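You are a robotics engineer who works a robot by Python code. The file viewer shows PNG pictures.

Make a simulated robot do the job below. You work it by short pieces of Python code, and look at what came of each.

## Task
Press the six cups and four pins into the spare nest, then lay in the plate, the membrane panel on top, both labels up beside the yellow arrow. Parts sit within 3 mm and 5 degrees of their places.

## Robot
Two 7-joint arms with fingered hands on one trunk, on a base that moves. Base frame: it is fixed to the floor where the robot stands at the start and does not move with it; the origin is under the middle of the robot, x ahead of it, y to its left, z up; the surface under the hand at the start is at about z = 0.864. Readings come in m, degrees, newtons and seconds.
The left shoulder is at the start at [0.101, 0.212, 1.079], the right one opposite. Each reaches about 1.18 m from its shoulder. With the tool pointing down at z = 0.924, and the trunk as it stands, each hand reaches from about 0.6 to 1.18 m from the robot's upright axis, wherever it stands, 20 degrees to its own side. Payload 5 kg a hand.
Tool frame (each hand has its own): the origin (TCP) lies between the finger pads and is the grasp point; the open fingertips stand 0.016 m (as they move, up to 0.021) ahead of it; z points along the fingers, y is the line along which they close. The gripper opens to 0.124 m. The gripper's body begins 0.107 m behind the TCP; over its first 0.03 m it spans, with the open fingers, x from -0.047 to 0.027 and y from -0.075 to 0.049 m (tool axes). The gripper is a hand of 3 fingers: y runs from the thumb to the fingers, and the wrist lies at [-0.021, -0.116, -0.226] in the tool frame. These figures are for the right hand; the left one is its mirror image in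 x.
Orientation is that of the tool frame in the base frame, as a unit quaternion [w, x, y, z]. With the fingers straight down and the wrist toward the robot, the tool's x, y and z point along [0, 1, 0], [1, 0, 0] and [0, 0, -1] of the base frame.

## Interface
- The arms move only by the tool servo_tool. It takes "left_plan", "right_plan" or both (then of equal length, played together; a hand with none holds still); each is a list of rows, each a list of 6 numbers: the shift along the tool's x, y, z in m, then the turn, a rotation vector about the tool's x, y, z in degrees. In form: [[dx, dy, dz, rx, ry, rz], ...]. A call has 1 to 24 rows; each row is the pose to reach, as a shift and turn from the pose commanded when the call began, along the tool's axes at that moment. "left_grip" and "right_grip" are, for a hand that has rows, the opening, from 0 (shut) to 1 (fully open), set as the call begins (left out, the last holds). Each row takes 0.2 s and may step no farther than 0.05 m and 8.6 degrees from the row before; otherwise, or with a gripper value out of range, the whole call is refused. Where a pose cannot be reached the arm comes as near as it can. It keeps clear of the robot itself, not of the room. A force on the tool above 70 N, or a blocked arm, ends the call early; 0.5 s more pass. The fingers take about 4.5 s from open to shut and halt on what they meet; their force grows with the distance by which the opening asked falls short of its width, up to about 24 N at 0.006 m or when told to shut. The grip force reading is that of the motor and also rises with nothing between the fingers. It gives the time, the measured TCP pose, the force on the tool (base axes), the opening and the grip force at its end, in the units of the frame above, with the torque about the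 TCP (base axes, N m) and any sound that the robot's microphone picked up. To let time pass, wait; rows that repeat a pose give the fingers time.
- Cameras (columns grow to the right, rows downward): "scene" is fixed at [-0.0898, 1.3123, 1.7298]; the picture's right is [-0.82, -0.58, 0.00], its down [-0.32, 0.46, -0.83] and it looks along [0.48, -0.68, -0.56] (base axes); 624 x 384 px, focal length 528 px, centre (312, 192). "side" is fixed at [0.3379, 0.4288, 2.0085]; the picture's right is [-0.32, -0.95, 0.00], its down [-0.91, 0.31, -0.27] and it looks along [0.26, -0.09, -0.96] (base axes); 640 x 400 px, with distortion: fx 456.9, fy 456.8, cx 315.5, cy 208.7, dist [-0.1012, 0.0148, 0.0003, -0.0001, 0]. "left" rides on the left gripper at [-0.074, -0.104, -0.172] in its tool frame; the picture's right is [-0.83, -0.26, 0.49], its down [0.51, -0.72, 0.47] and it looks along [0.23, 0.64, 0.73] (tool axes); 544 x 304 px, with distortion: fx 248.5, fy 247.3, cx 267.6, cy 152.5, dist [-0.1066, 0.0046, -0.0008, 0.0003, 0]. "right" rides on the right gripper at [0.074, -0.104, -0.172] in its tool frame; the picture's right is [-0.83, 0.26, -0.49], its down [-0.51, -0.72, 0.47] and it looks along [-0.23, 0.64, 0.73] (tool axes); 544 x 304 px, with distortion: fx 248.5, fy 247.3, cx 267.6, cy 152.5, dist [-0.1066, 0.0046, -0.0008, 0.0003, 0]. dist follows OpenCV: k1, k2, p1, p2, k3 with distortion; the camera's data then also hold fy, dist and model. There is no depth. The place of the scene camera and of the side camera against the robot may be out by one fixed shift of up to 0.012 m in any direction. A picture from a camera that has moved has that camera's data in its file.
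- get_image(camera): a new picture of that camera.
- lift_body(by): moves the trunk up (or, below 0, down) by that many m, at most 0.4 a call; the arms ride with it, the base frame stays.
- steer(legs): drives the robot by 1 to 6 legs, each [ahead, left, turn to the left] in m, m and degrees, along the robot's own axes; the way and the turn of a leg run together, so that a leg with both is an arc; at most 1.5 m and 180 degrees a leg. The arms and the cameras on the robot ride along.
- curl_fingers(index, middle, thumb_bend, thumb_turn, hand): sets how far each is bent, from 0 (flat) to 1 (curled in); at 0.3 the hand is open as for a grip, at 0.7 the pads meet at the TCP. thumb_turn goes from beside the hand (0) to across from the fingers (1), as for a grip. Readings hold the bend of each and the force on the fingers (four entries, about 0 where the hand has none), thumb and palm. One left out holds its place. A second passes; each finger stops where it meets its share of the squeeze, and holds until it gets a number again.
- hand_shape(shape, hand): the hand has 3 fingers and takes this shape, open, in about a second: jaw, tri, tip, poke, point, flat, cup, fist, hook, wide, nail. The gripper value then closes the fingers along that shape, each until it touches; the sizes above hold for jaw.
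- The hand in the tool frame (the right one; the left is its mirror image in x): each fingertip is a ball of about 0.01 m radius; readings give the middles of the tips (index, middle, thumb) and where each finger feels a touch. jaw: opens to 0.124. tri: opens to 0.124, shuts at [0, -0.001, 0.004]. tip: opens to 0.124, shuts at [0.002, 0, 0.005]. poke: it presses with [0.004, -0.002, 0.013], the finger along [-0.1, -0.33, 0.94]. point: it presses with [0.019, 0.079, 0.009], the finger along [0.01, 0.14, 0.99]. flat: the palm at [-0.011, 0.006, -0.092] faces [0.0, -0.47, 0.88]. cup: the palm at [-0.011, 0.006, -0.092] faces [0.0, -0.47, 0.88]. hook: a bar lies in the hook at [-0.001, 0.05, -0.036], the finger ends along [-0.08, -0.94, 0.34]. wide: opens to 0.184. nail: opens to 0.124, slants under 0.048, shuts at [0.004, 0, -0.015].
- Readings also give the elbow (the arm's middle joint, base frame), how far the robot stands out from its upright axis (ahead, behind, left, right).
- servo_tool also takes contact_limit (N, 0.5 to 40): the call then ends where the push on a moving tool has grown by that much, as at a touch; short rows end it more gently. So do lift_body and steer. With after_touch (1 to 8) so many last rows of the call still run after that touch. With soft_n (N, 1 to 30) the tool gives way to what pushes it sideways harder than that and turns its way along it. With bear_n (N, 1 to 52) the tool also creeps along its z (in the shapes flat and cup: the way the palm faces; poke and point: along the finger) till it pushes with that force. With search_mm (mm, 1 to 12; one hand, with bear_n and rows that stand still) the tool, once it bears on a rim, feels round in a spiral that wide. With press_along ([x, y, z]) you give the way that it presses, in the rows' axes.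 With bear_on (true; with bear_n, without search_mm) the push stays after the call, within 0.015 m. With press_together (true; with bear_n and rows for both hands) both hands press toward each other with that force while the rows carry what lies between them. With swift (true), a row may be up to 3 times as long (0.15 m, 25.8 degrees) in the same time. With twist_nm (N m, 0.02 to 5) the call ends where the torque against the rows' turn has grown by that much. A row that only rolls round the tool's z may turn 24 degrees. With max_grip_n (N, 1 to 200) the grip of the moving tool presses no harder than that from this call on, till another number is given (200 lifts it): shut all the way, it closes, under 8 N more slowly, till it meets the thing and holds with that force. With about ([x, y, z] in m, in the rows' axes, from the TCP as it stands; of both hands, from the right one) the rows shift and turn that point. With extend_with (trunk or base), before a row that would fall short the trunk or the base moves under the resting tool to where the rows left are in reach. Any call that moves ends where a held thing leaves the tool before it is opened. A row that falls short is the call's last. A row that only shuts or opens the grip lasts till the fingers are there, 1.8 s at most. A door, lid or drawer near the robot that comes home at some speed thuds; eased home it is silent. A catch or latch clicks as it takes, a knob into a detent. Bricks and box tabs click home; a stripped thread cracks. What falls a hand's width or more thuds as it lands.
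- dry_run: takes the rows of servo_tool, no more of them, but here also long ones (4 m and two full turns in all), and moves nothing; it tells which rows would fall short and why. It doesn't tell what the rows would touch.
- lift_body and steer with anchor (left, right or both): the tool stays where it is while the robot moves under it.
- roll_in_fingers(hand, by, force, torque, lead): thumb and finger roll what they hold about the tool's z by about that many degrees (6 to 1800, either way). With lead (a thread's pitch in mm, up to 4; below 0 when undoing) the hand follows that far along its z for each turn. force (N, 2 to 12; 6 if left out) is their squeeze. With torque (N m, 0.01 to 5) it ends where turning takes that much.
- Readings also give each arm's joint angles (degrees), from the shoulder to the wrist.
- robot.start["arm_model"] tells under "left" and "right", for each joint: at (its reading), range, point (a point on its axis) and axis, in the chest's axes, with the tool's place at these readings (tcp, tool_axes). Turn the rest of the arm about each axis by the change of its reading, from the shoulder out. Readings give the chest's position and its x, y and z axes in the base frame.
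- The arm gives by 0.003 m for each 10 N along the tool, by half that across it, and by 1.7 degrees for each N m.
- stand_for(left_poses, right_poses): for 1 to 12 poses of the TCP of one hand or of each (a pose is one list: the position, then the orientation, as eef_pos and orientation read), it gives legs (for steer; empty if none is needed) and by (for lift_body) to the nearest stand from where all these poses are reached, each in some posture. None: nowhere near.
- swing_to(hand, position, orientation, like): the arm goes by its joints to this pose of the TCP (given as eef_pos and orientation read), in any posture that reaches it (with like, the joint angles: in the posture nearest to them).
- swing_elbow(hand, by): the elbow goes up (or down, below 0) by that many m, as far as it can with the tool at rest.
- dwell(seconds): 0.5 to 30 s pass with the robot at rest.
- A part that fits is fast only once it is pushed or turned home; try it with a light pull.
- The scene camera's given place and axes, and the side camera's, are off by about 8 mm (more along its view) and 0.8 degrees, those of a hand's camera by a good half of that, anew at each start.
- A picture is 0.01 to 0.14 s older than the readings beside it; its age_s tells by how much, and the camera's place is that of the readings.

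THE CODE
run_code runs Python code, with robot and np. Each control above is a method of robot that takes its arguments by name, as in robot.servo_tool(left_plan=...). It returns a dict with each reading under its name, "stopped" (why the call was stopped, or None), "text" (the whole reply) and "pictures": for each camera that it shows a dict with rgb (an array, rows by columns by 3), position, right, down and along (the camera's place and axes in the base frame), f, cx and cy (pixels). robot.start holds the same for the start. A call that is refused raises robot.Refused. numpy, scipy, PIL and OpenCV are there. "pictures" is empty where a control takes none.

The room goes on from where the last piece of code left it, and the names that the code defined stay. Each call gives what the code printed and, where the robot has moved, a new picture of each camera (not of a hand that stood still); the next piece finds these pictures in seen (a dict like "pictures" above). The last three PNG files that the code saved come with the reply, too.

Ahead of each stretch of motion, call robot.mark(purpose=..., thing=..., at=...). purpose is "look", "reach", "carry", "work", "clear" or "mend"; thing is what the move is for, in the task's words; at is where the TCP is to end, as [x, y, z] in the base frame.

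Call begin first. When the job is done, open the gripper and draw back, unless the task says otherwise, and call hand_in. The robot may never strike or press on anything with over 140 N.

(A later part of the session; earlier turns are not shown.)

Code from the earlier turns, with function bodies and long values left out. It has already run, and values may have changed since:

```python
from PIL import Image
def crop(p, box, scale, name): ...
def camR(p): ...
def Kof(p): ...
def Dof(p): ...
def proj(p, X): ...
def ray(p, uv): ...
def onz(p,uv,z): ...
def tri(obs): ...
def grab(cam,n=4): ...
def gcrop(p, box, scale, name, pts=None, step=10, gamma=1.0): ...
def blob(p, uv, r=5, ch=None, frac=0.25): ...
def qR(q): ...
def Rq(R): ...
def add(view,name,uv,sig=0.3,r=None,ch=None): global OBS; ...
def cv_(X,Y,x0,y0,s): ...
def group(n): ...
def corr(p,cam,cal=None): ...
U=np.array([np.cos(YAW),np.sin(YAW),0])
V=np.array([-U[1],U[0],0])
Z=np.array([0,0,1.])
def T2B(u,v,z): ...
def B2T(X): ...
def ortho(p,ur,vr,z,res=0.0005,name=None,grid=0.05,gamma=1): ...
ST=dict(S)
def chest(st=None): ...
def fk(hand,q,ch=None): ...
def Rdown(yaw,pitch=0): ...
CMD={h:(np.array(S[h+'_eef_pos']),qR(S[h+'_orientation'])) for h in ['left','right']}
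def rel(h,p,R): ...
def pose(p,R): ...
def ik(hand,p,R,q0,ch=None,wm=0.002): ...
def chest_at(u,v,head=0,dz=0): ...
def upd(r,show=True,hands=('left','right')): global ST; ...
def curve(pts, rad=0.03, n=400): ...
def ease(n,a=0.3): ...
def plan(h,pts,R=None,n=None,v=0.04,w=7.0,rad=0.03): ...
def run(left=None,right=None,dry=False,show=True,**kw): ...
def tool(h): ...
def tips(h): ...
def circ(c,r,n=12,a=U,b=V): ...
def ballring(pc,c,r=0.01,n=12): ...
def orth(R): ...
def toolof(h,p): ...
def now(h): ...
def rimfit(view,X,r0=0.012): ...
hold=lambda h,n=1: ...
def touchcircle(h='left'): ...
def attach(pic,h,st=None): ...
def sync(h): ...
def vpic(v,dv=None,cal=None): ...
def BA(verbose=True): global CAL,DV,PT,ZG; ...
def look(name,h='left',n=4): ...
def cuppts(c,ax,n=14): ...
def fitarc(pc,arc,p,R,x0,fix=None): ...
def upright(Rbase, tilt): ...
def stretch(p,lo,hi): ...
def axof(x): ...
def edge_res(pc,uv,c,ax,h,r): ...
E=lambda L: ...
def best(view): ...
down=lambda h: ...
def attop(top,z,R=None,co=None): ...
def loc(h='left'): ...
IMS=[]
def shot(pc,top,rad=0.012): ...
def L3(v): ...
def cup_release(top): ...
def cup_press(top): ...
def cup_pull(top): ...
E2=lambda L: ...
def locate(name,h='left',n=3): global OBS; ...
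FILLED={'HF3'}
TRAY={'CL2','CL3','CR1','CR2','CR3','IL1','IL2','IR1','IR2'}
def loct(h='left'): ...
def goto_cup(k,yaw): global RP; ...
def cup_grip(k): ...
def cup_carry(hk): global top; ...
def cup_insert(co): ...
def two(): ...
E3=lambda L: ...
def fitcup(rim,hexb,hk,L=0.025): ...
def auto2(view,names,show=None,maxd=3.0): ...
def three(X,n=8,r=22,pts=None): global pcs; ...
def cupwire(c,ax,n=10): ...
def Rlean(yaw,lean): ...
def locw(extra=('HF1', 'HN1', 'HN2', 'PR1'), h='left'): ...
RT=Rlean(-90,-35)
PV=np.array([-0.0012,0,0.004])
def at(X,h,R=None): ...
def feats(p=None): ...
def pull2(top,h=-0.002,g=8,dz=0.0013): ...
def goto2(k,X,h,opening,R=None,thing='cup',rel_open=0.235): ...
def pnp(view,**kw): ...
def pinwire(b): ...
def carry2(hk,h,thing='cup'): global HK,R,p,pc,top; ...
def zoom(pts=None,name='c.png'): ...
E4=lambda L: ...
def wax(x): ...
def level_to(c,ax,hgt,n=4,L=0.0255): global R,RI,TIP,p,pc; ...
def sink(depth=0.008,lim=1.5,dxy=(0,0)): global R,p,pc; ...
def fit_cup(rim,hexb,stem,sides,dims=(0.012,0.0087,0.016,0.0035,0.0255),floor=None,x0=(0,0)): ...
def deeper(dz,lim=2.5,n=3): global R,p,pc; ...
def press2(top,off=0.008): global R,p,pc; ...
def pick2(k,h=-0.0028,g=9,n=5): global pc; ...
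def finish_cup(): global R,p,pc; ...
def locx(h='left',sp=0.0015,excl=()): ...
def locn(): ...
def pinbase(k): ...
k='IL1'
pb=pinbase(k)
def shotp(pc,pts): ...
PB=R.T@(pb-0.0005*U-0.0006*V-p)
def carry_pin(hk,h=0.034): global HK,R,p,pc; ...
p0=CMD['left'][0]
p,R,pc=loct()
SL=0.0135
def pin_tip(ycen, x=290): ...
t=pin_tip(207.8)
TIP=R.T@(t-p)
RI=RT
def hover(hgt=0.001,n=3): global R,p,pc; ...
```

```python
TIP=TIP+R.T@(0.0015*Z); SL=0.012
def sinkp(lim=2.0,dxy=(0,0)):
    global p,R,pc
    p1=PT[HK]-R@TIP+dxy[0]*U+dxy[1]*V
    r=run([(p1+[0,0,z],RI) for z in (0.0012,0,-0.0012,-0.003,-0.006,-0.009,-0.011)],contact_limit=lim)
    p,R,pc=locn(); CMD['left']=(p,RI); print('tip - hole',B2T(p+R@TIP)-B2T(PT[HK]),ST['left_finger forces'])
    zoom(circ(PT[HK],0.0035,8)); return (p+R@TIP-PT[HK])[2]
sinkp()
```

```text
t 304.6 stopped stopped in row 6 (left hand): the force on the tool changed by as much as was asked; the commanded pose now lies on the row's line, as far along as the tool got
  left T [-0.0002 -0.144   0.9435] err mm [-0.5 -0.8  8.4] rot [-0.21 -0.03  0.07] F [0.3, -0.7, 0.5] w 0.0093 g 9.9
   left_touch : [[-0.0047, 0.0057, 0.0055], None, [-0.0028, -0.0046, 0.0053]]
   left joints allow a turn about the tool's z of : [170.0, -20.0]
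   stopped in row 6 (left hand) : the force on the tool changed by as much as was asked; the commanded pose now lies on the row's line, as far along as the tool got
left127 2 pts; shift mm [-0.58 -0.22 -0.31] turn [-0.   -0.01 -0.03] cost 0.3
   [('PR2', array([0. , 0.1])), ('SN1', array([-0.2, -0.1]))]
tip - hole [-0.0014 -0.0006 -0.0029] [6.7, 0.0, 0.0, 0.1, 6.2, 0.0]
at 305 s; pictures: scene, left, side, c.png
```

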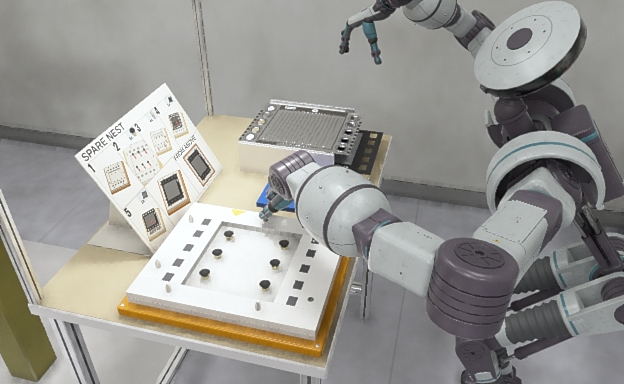

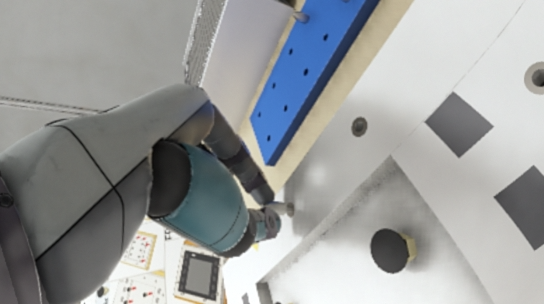

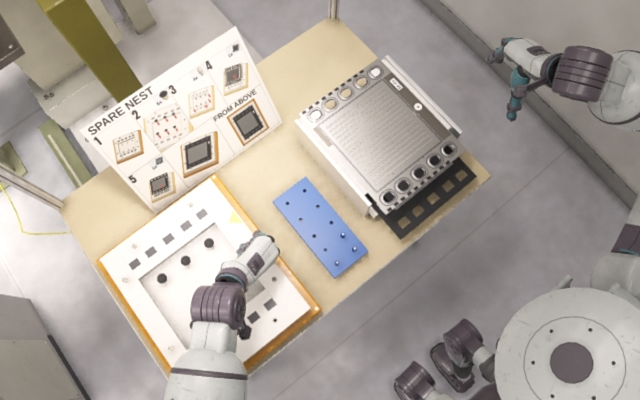

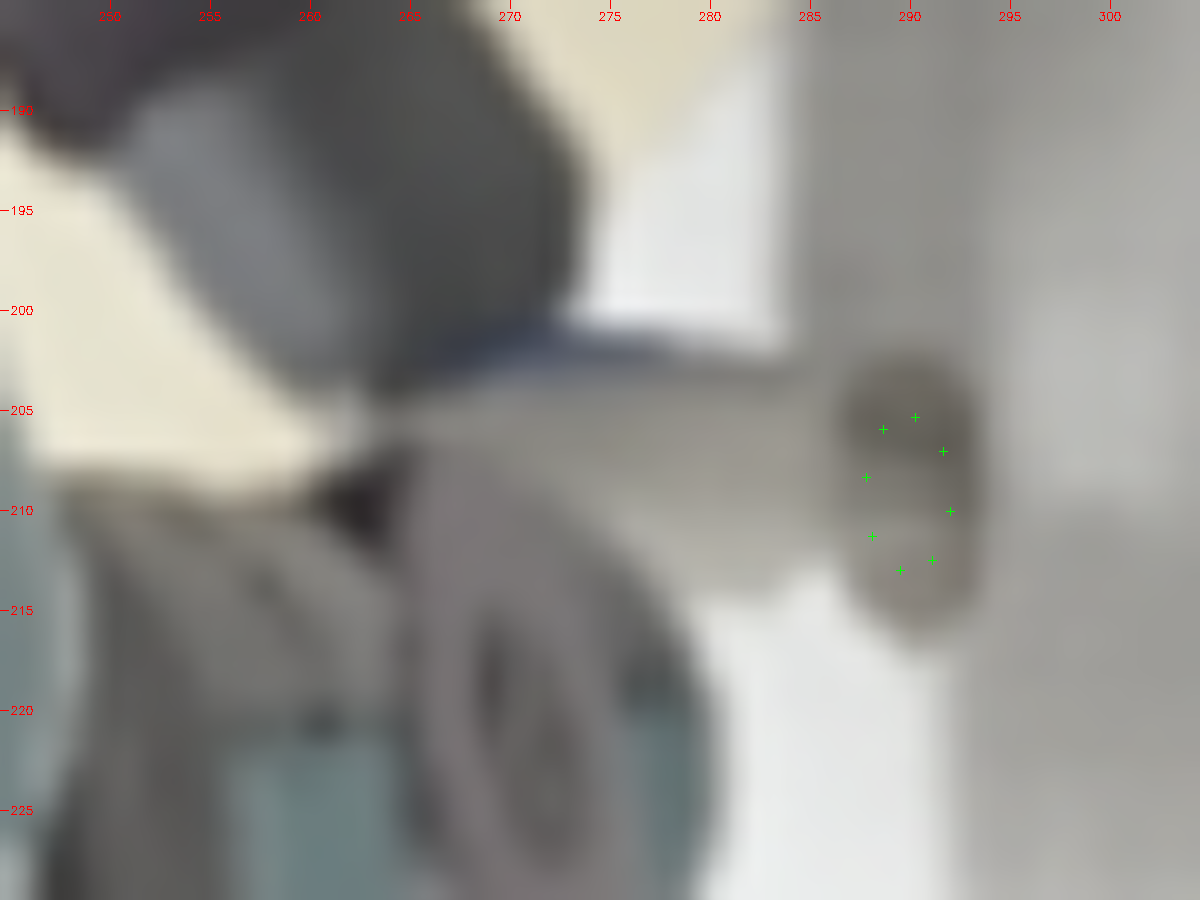

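```python
def sinkp2(lim=3.0,dxy=(0,0),end=-0.0115):
    global p,R,pc
    p1=PT[HK]-R@TIP+dxy[0]*U+dxy[1]*V; z0=(p+R@TIP-PT[HK])[2]
    zs=[z0,z0-0.0005]+list(np.linspace(z0,end,5)[1:])
    r=run([(p1+[0,0,z],RI) for z in zs],contact_limit=lim)
    p,R,pc=locn(); CMD['left']=(p,RI); print('tip - hole',B2T(p+R@TIP)-B2T(PT[HK]),ST['left_finger forces'])
    zoom(pinwire(PT[HK])); return (p+R@TIP-PT[HK])[2]
sinkp2()
```

```text
t 306.0 stopped stopped in row 4 (left hand): the force on the tool changed by as much as was asked; the commanded pose now lies on the row's line, as far along as the tool got
  left T [ 0.0013 -0.1433  0.9442] err mm [0.7 0.4 9.6] rot [-0.21 -0.03  0.07] F [0.2, -0.2, 0.6] w 0.0073 g 6.9
   left_touch : [[-0.0052, 0.0069, 0.0062], None, [-0.0042, -0.0042, 0.0055]]
   left joints allow a turn about the tool's z of : [170.0, -20.0]
   stopped in row 4 (left hand) : the force on the tool changed by as much as was asked; the commanded pose now lies on the row's line, as far along as the tool got
left128 2 pts; shift mm [-0.24 -0.3  -0.64] turn [ 0.   -0.01 -0.03] cost 0.3
   [('PR2', array([0.1, 0. ])), ('SN1', array([-0.1, -0. ]))]
tip - hole [ 0.0004 -0.0001 -0.0025] [4.4, 0.0, 0.1, 0.0, 4.1, 0.0]
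at 306 s; pictures: scene, side, c.png
```

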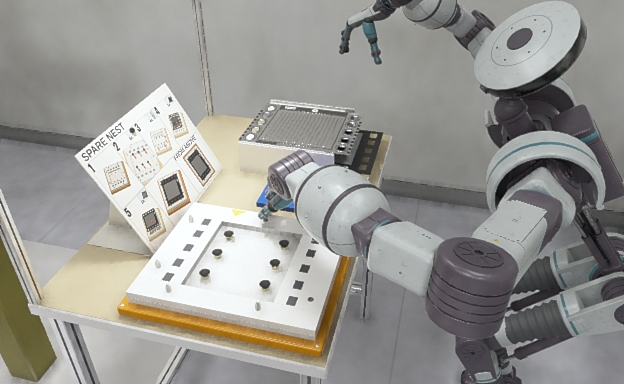

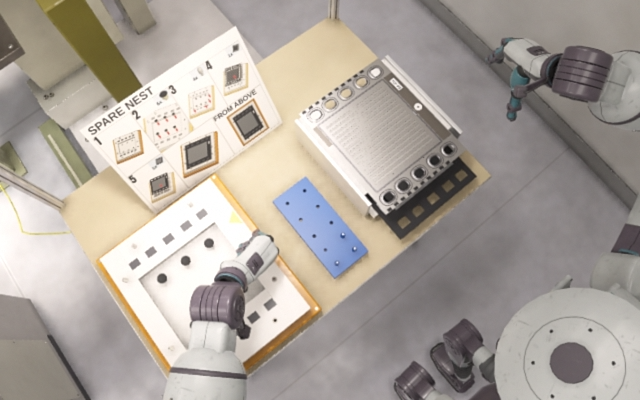

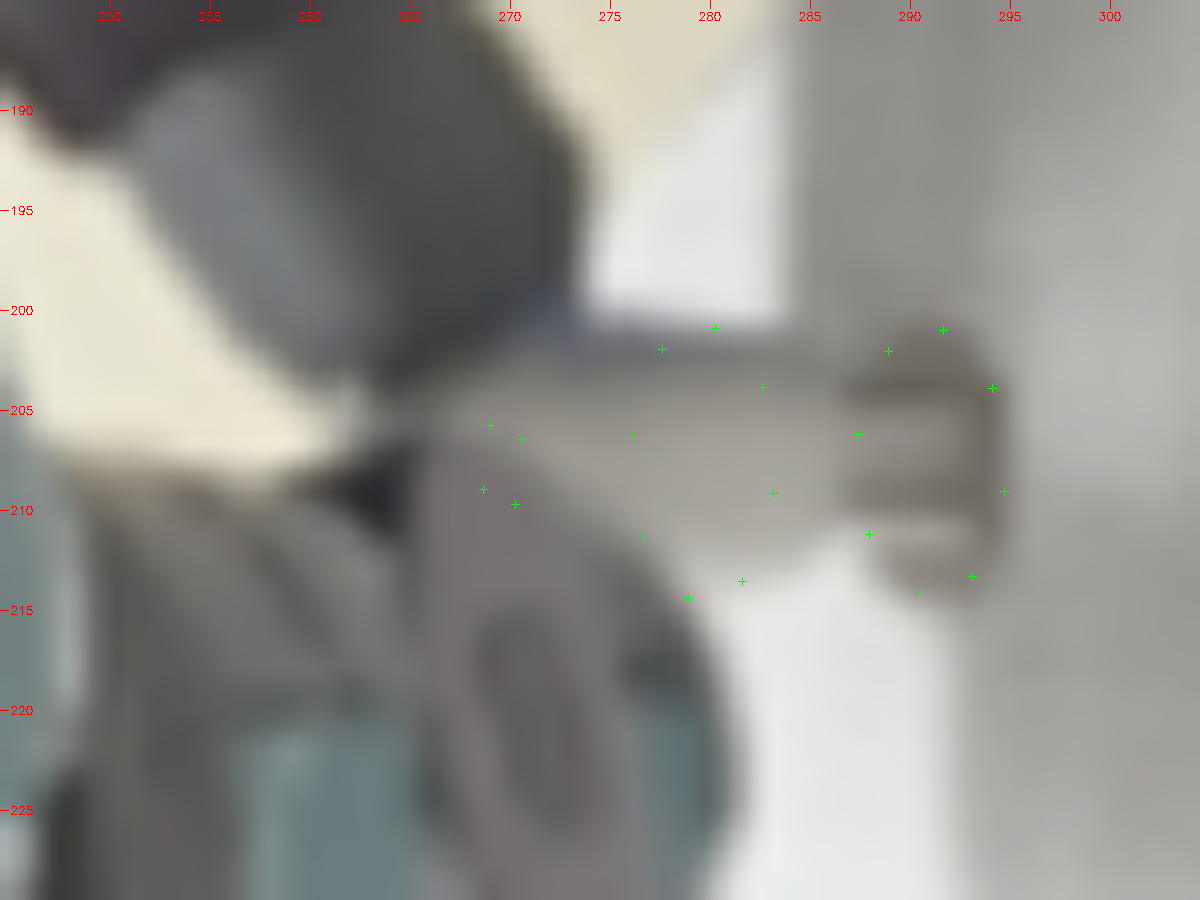

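```python
three(PT[HK]+0.012*Z,pts=pinwire(PT[HK]+0.008*Z),r=14)
gcrop(stretch(pc,70,200),(245,185,305,230),20,'c.png',proj(pc,pinwire(PT[HK]+0.008*Z)+circ(PT[HK],0.0033,8)),step=5)
```

```text
left 251 179 11
side 234 231 22
scene 250 201 22
at 306 s; pictures: b.png, c.png
```

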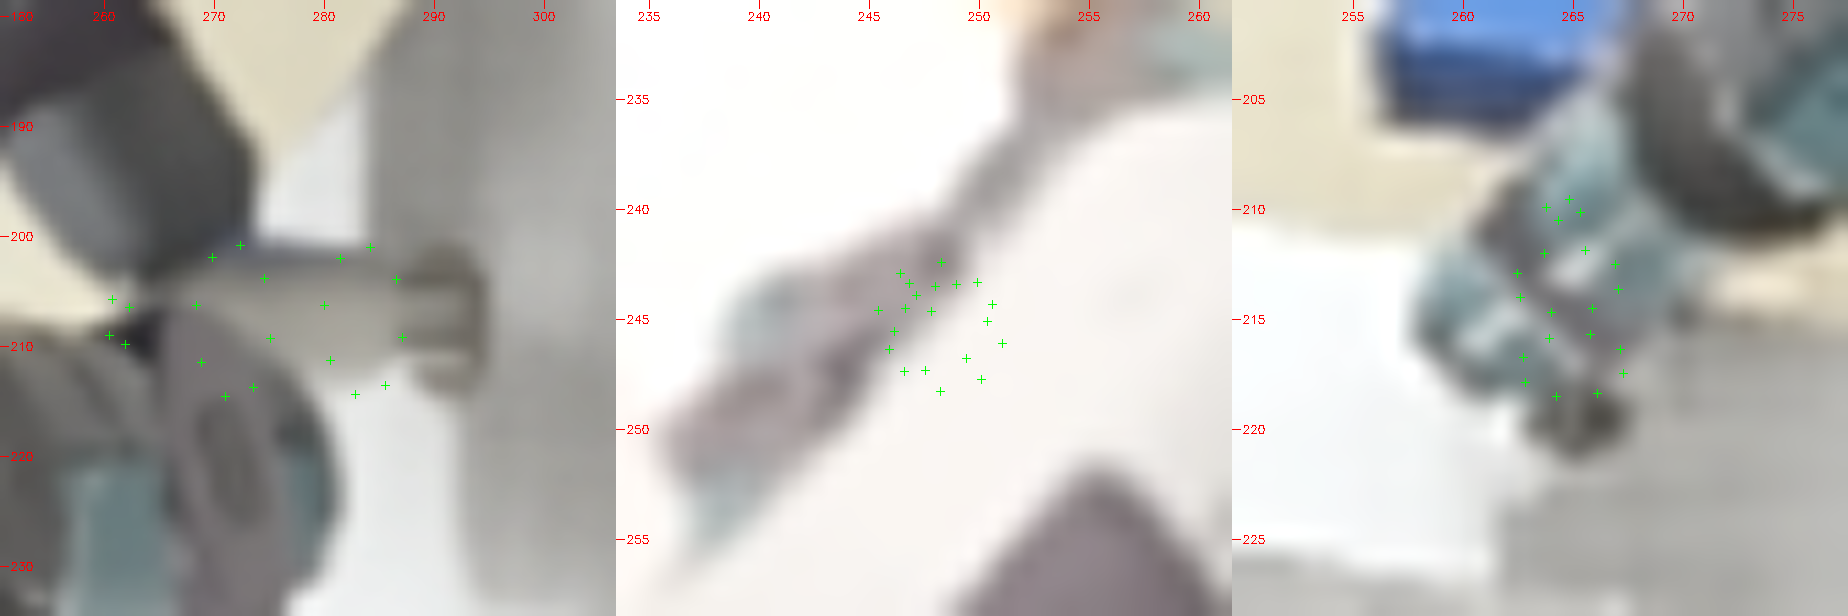

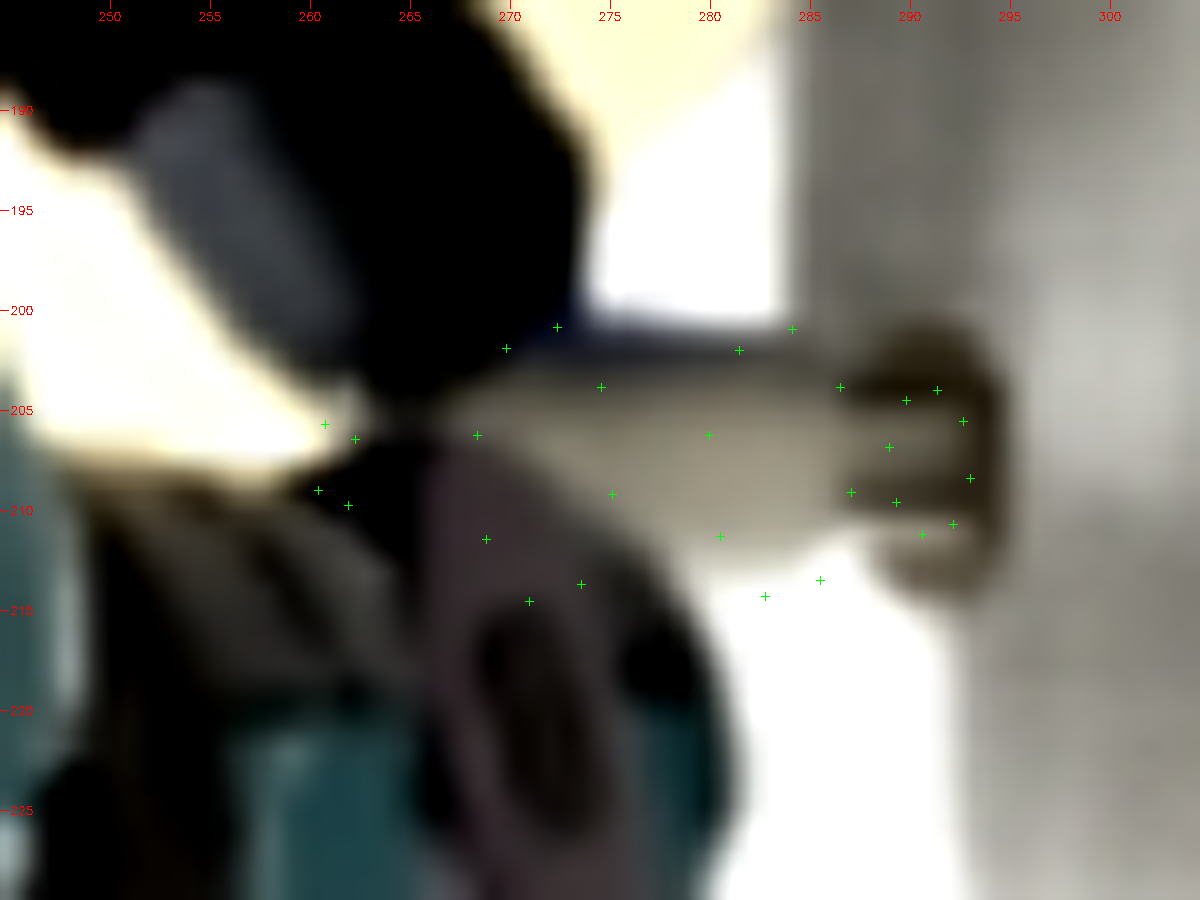

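```python
p0=CMD['left'][0]
run([(p0+0.0012*U,RI),(p0+0.0025*U+0.0002*V,RI)])
p,R,pc=locn(); CMD['left']=(p,RI); print('tip - hole',B2T(p+R@TIP)-B2T(PT[HK]),ST['left_finger forces'],ST['left_fingertips'])
three(PT[HK]+0.012*Z,pts=pinwire(PT[HK]+0.008*Z),r=14)
gcrop(stretch(pc,40,220),(245,185,305,230),20,'c.png',proj(pc,pinwire(PT[HK]+0.008*Z)+circ(PT[HK],0.0033,8)),step=5)
```

```text
t 306.7 stopped None
  left T [ 0.0044 -0.1425  0.9426] err mm [ 0.6  1.  -1. ] rot [-0.34  0.06  0.04] F [0.0, -1.4, 1.5] w 0.0077 g 4.8
   left_touch : [[-0.0055, 0.0073, 0.0051], None, [-0.0042, -0.0043, 0.005]]
   left joints allow a turn about the tool's z of : [170.0, -20.0]
left129 2 pts; shift mm [-0.7  -0.22  0.78] turn [-0.02 -0.   -0.06] cost 0.9
   [('PR2', array([0. , 0.1])), ('SN1', array([-0.1, -0.4]))]
tip - hole [ 0.003   0.0009 -0.0027] [3.2, 0.0, 0.1, 0.0, 2.6, 0.0] [[-0.0028, 0.0142, 0.005], [0.012, -0.002, -0.0692], [-0.0013, -0.0118, 0.003]]
left 252 177 11
side 234 231 22
scene 250 201 22
at 307 s; pictures: scene, side, b.png, c.png
```

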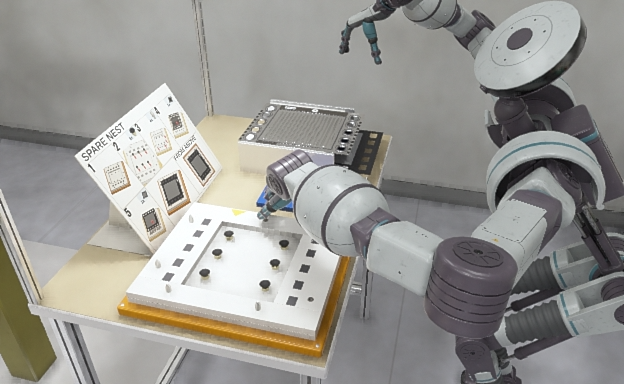

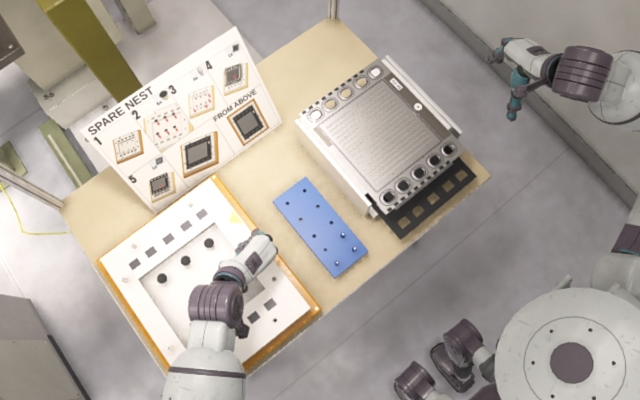

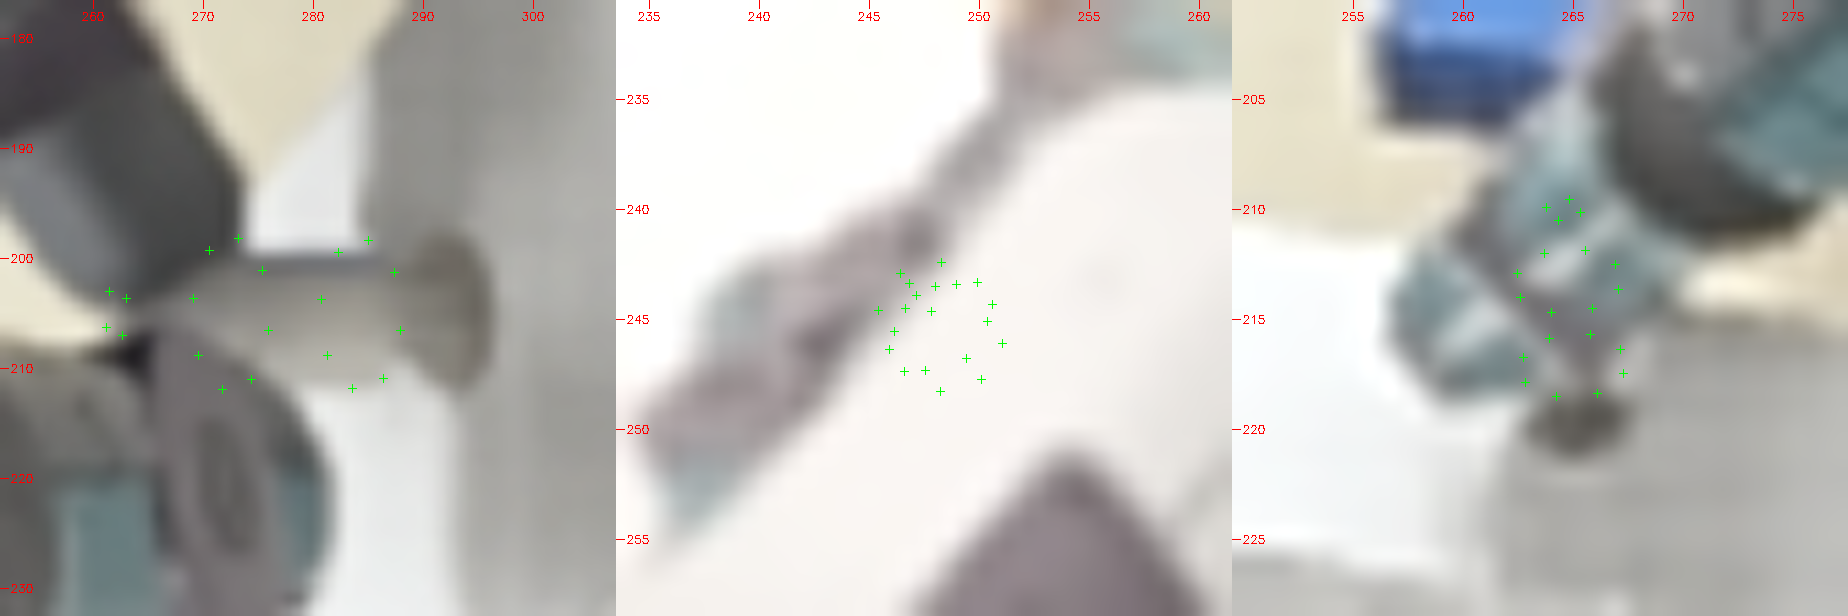

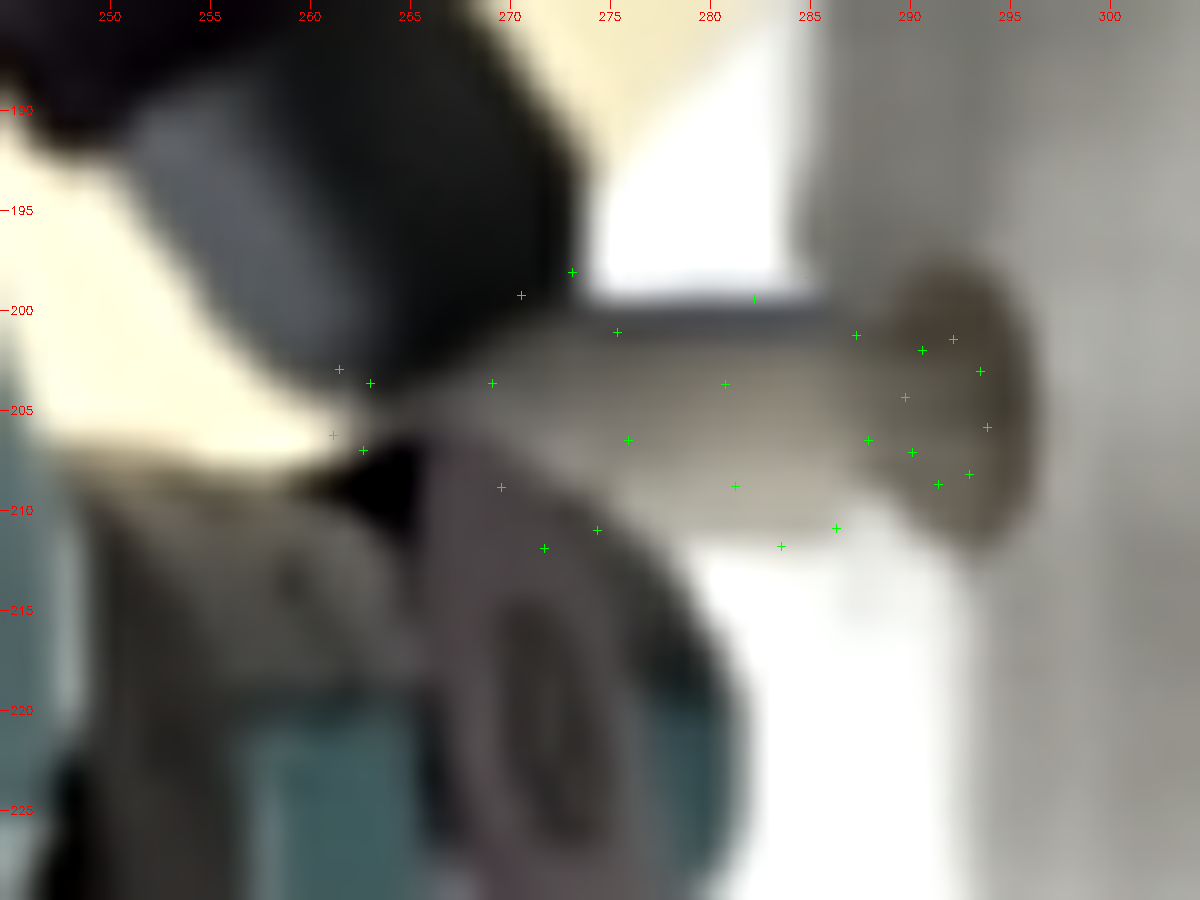

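```python
sinkp2(lim=3.0,dxy=(0.0026,0.0001),end=-0.010)
print(ST['left_fingertips'])
```

```text
t 308.1 stopped stopped in row 4 (left hand): the force on the tool changed by as much as was asked; the commanded pose now lies on the row's line, as far along as the tool got
  left T [ 0.0044 -0.143   0.944 ] err mm [1.  0.6 7.9] rot [-0.2   0.08 -0.03] F [-0.6, 0.0, 0.4] w 0.006 g 8.2
   left_touch : [[-0.005, 0.0059, 0.0058], None, [-0.0039, -0.0034, 0.0045]]
   left joints allow a turn about the tool's z of : [170.0, -20.0]
   stopped in row 4 (left hand) : the force on the tool changed by as much as was asked; the commanded pose now lies on the row's line, as far along as the tool got
left130 2 pts; shift mm [-0.9  -1.03 -0.34] turn [-0.01 -0.01 -0.03] cost 0.8
   [('PR2', array([0.1, 0.1])), ('SN1', array([-0.2, -0.2]))]
tip - hole [ 0.0026 -0.0003 -0.0024] [6.1, 0.0, 0.1, 0.1, 5.7, 0.1]
[[-0.0031, 0.013, 0.0051], [0.0122, -0.0031, -0.071], [0.0003, -0.0126, 0.0018]]
at 308 s; pictures: scene, side, c.png
```

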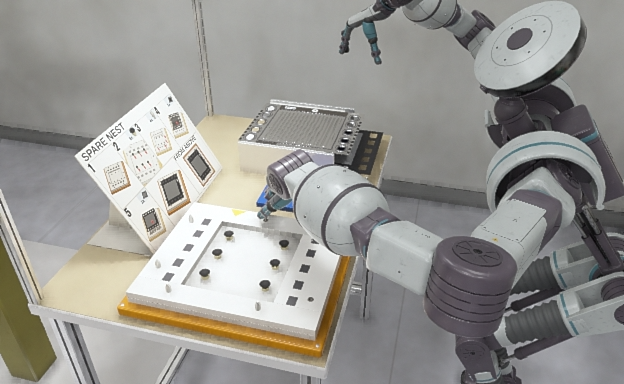

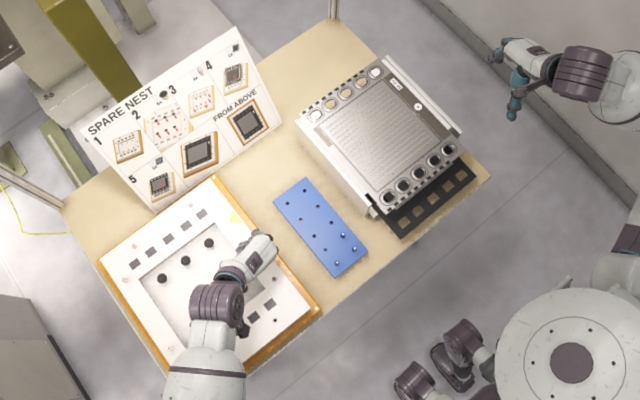

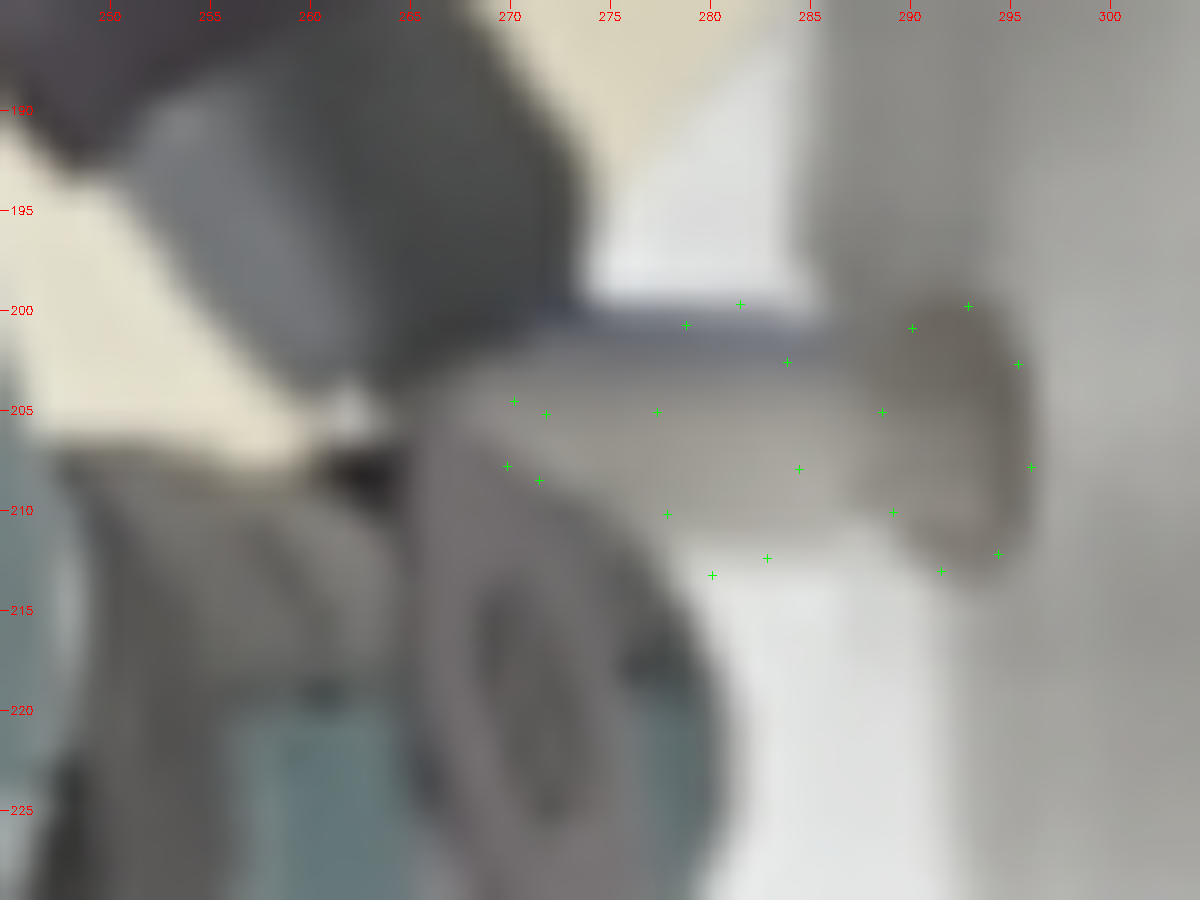

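```python
robot.mark(purpose='work',thing='pin',at=L3(at(PT[HK],0.015)))
p0=CMD['left'][0]
run([(p0,RT)]*2,left_grip=0.115)
p,R,pc=locn(); CMD['left']=(p,RT); shotp(pc,pinwire(PT[HK]+0.008*Z)); print(ST['left_fingertips'])
print('pinch - hole',B2T(p+R@PV)-B2T(PT[HK]))
zoom(pinwire(PT[HK]+0.008*Z))
```

```text
t 309.8 stopped None
  left T [ 0.0048 -0.1429  0.9437] err mm [1.2 1.2 0. ] rot [-0.2   0.08 -0.03] F [0.2, 0.0, 0.4] w 0.014 g 0.1
   left_mean force : [-0.13, -0.13, 0.34]
   right_mean force : [0.07, 0.1, -0.11]
   left joints allow a turn about the tool's z of : [170.0, -20.0]
left131 2 pts; shift mm [-0.82 -0.9  -0.39] turn [-0.   -0.   -0.01] cost 0.5
   [('PR2', array([0.1, 0. ])), ('SN1', array([-0.1, -0. ]))]
[[-0.0026, 0.0174, 0.0048], [0.0121, -0.0047, -0.0599], [0.0003, -0.0173, 0.0044]]
pinch - hole [0.0042 0.0003 0.0244]
at 310 s; pictures: scene, left, side, a.png, c.png
```

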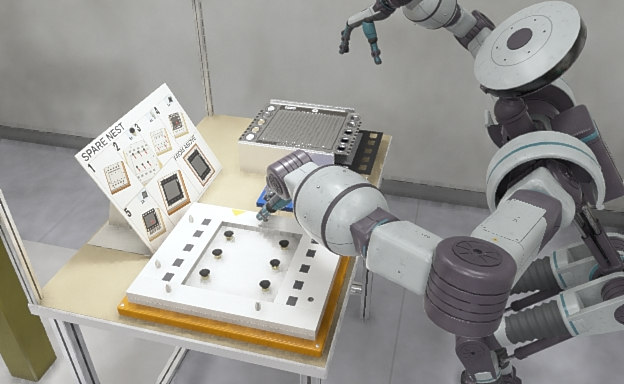

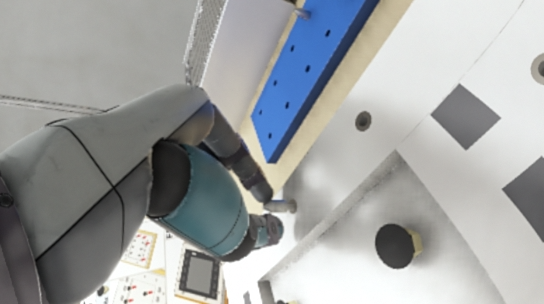

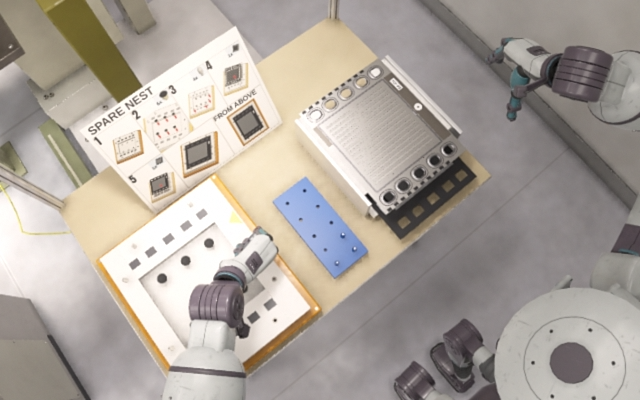

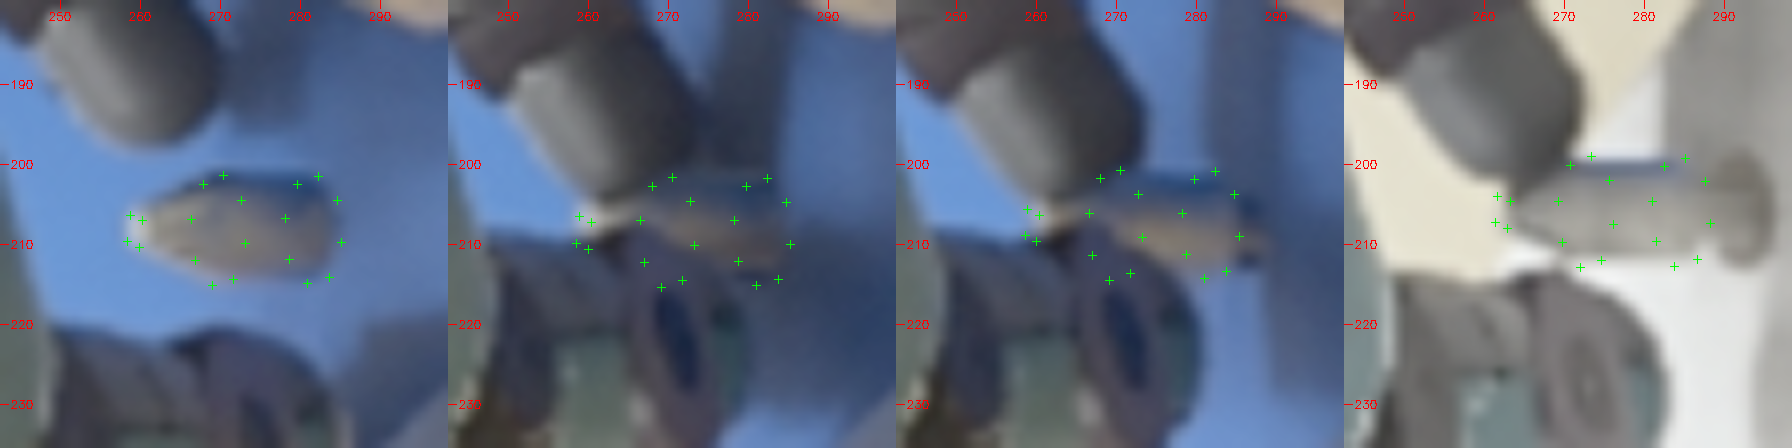

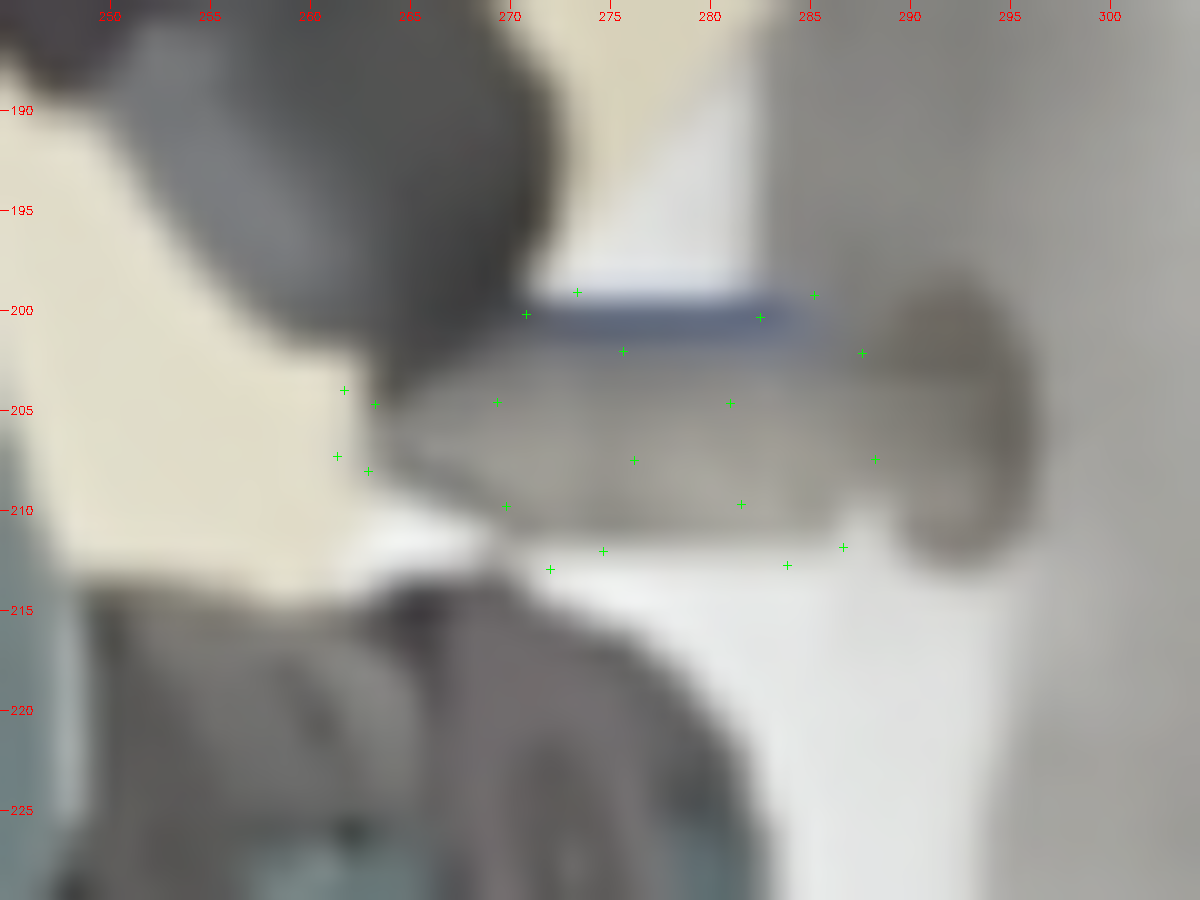

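```python
b=PT[HK]-0.0003*U
run([(at(b,0.0245),RT)],show=False)
p,R,pc=locn(); CMD['left']=(p,RT); print('pinch - hole',B2T(p+R@PV)-B2T(PT[HK]))
run([(at(b,0.0245),RT)]*2,left_grip=0,max_grip_n=16); print(ST['left_fingertips'],ST['left_finger forces'])
p,R,pc=locn(); print('pinch - hole',B2T(p+R@PV)-B2T(PT[HK])); shotp(pc,pinwire(PT[HK]+0.008*Z))
r=run([(at(b,0.0245-0.003*i),RT) for i in range(1,7)],contact_limit=14)
p,R,pc=locn(); CMD['left']=(p,RT); print('pinch - hole',B2T(p+R@PV)-B2T(PT[HK]),ST['left_fingertips'],ST['left_finger forces']); zoom(pinwire(PT[HK]))
```

```text
left132 2 pts; shift mm [-0.75  0.71 -0.52] turn [ 0.01 -0.    0.01] cost 0.4
   [('PR2', array([-0. , -0.1])), ('SN1', array([ 0.1, -0. ]))]
pinch - hole [-0.0006  0.0005  0.0249]
t 311.9 stopped None
  left T [ 0.0001 -0.1457  0.9441] err mm [ 1.5 -1.5  0.7] rot [-0.2   0.08 -0.03] F [-0.4, -0.7, 0.5] w 0.0052 g 16.1
   left_touch : [[-0.0019, 0.0057, 0.0077], None, [-0.0012, -0.0054, 0.0078]]
   left joints allow a turn about the tool's z of : [170.0, -20.0]
[[-0.0028, 0.0119, 0.0049], [0.0133, -0.0043, -0.0663], [0.0001, -0.0116, 0.003]] [12.4, 0.0, 0.1, 0.1, 11.3, 0.0]
left133 2 pts; shift mm [-1.02  0.58 -0.31] turn [ 0.   -0.01 -0.01] cost 0.3
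   [('PR2', array([-0.,  0.])), ('SN1', array([ 0., -0.]))]
pinch - hole [-0.0002 -0.001   0.0249]
t 313.4 stopped stopped in row 5 (left hand): the force on the tool changed by as much as was asked; the commanded pose now lies on the row's line, as far along as the tool got
  left T [-0.0011 -0.1457  0.9419] err mm [ 0.4 -1.9 16.5] rot [-0.27 -0.15 -0.08] F [0.0, 0.9, 4.8] w 0.0052 g 15.3
   left_touch : [[-0.0027, 0.0055, 0.0083], None, [-0.002, -0.0045, 0.0066]]
   left joints allow a turn about the tool's z of : [170.0, -20.0]
   stopped in row 5 (left hand) : the force on the tool changed by as much as was asked; the commanded pose now lies on the row's line, as far along as the tool got
left134 2 pts; shift mm [-0.56  0.32 -0.5 ] turn [ 0.   -0.01 -0.01] cost 0.2
   [('PR2', array([ 0., -0.])), ('SN1', array([-0.,  0.]))]
pinch - hole [-0.001  -0.0015  0.0225] [[-0.0028, 0.0119, 0.0049], [0.0138, -0.0026, -0.0707], [0.0004, -0.0122, 0.0035]] [13.7, 0.0, 0.0, 0.0, 13.1, 0.0]
at 313 s; pictures: scene, left, side, a.png, c.png
```

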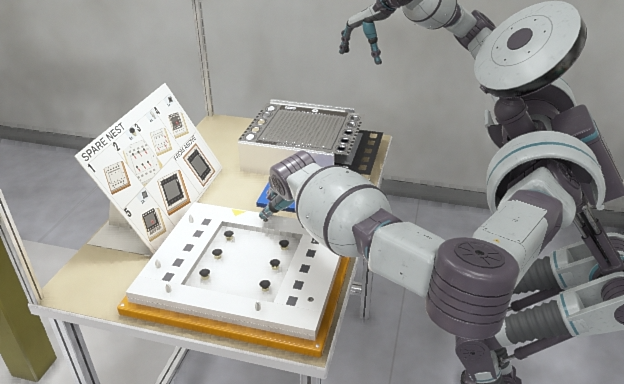

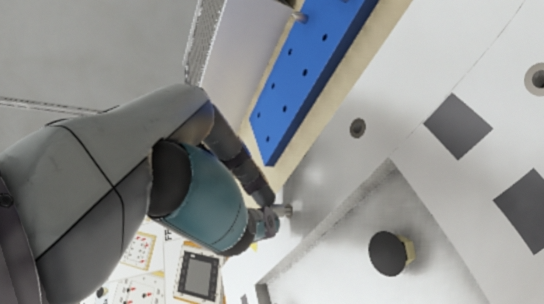

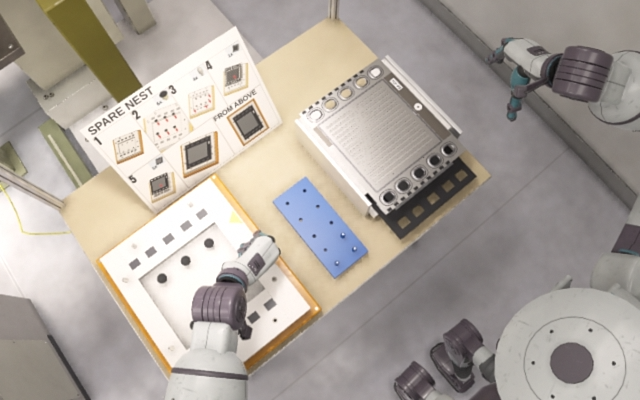

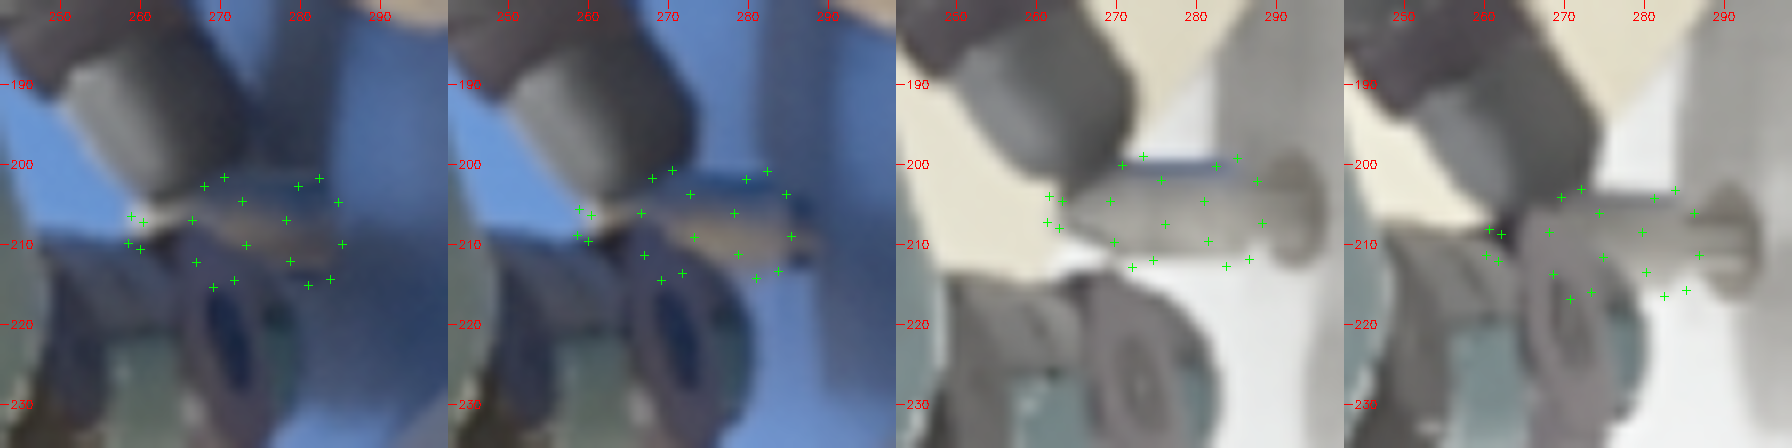

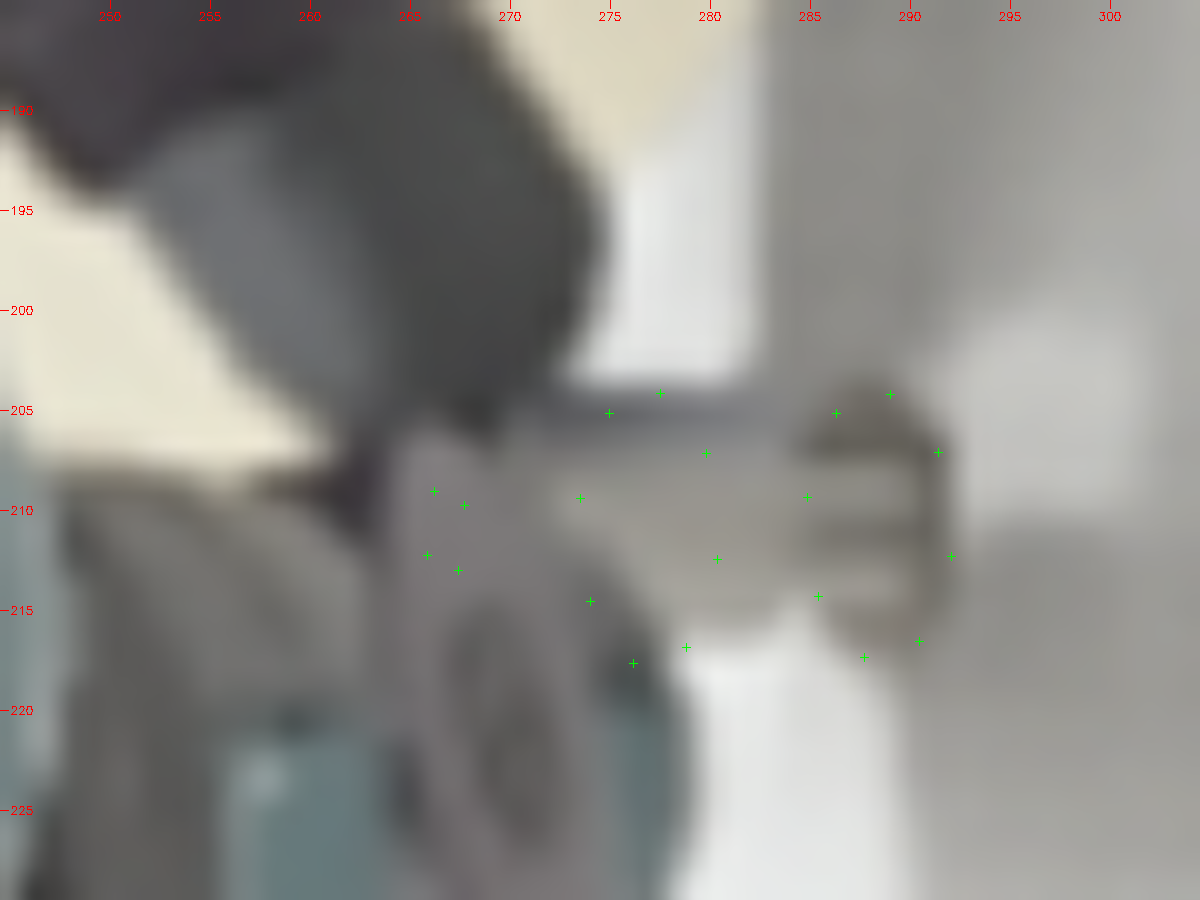

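```python
def Ft(r=None):
    f=np.array((r or ST)['left_mean force']); return np.round([f@U,f@V,f[2]],1)
def nudge(du,dv,dz,n=3,**kw):
    global p,R,pc
    p0=CMD['left'][0]; r=run([(p0+(du*U+dv*V+dz*Z)*0.001,RT)]*n,show=False,**kw)
    p,R,pc=locn(); print('F',Ft(r),'pinch - hole',B2T(p+R@PV)-B2T(PT[HK]),ST['left_finger forces'],r.get('heard'),r['stopped']); shotp(pc,pinwire(PT[HK])); return r
r=nudge(1.2,1.3,-2.5)
zoom(pinwire(PT[HK]))
```

```text
left135 2 pts; shift mm [-0.53  0.53 -0.59] turn [ 0.01 -0.01  0.  ] cost 0.2
   [('PR2', array([-0., -0.])), ('SN1', array([0.1, 0. ]))]
F [-2.1 -2.   7.2] pinch - hole [-0.0006 -0.0008  0.0221] [17.5, 0.0, 0.0, 0.0, 13.2, 0.0] None None
at 314 s; pictures: scene, side, a.png, c.png
```

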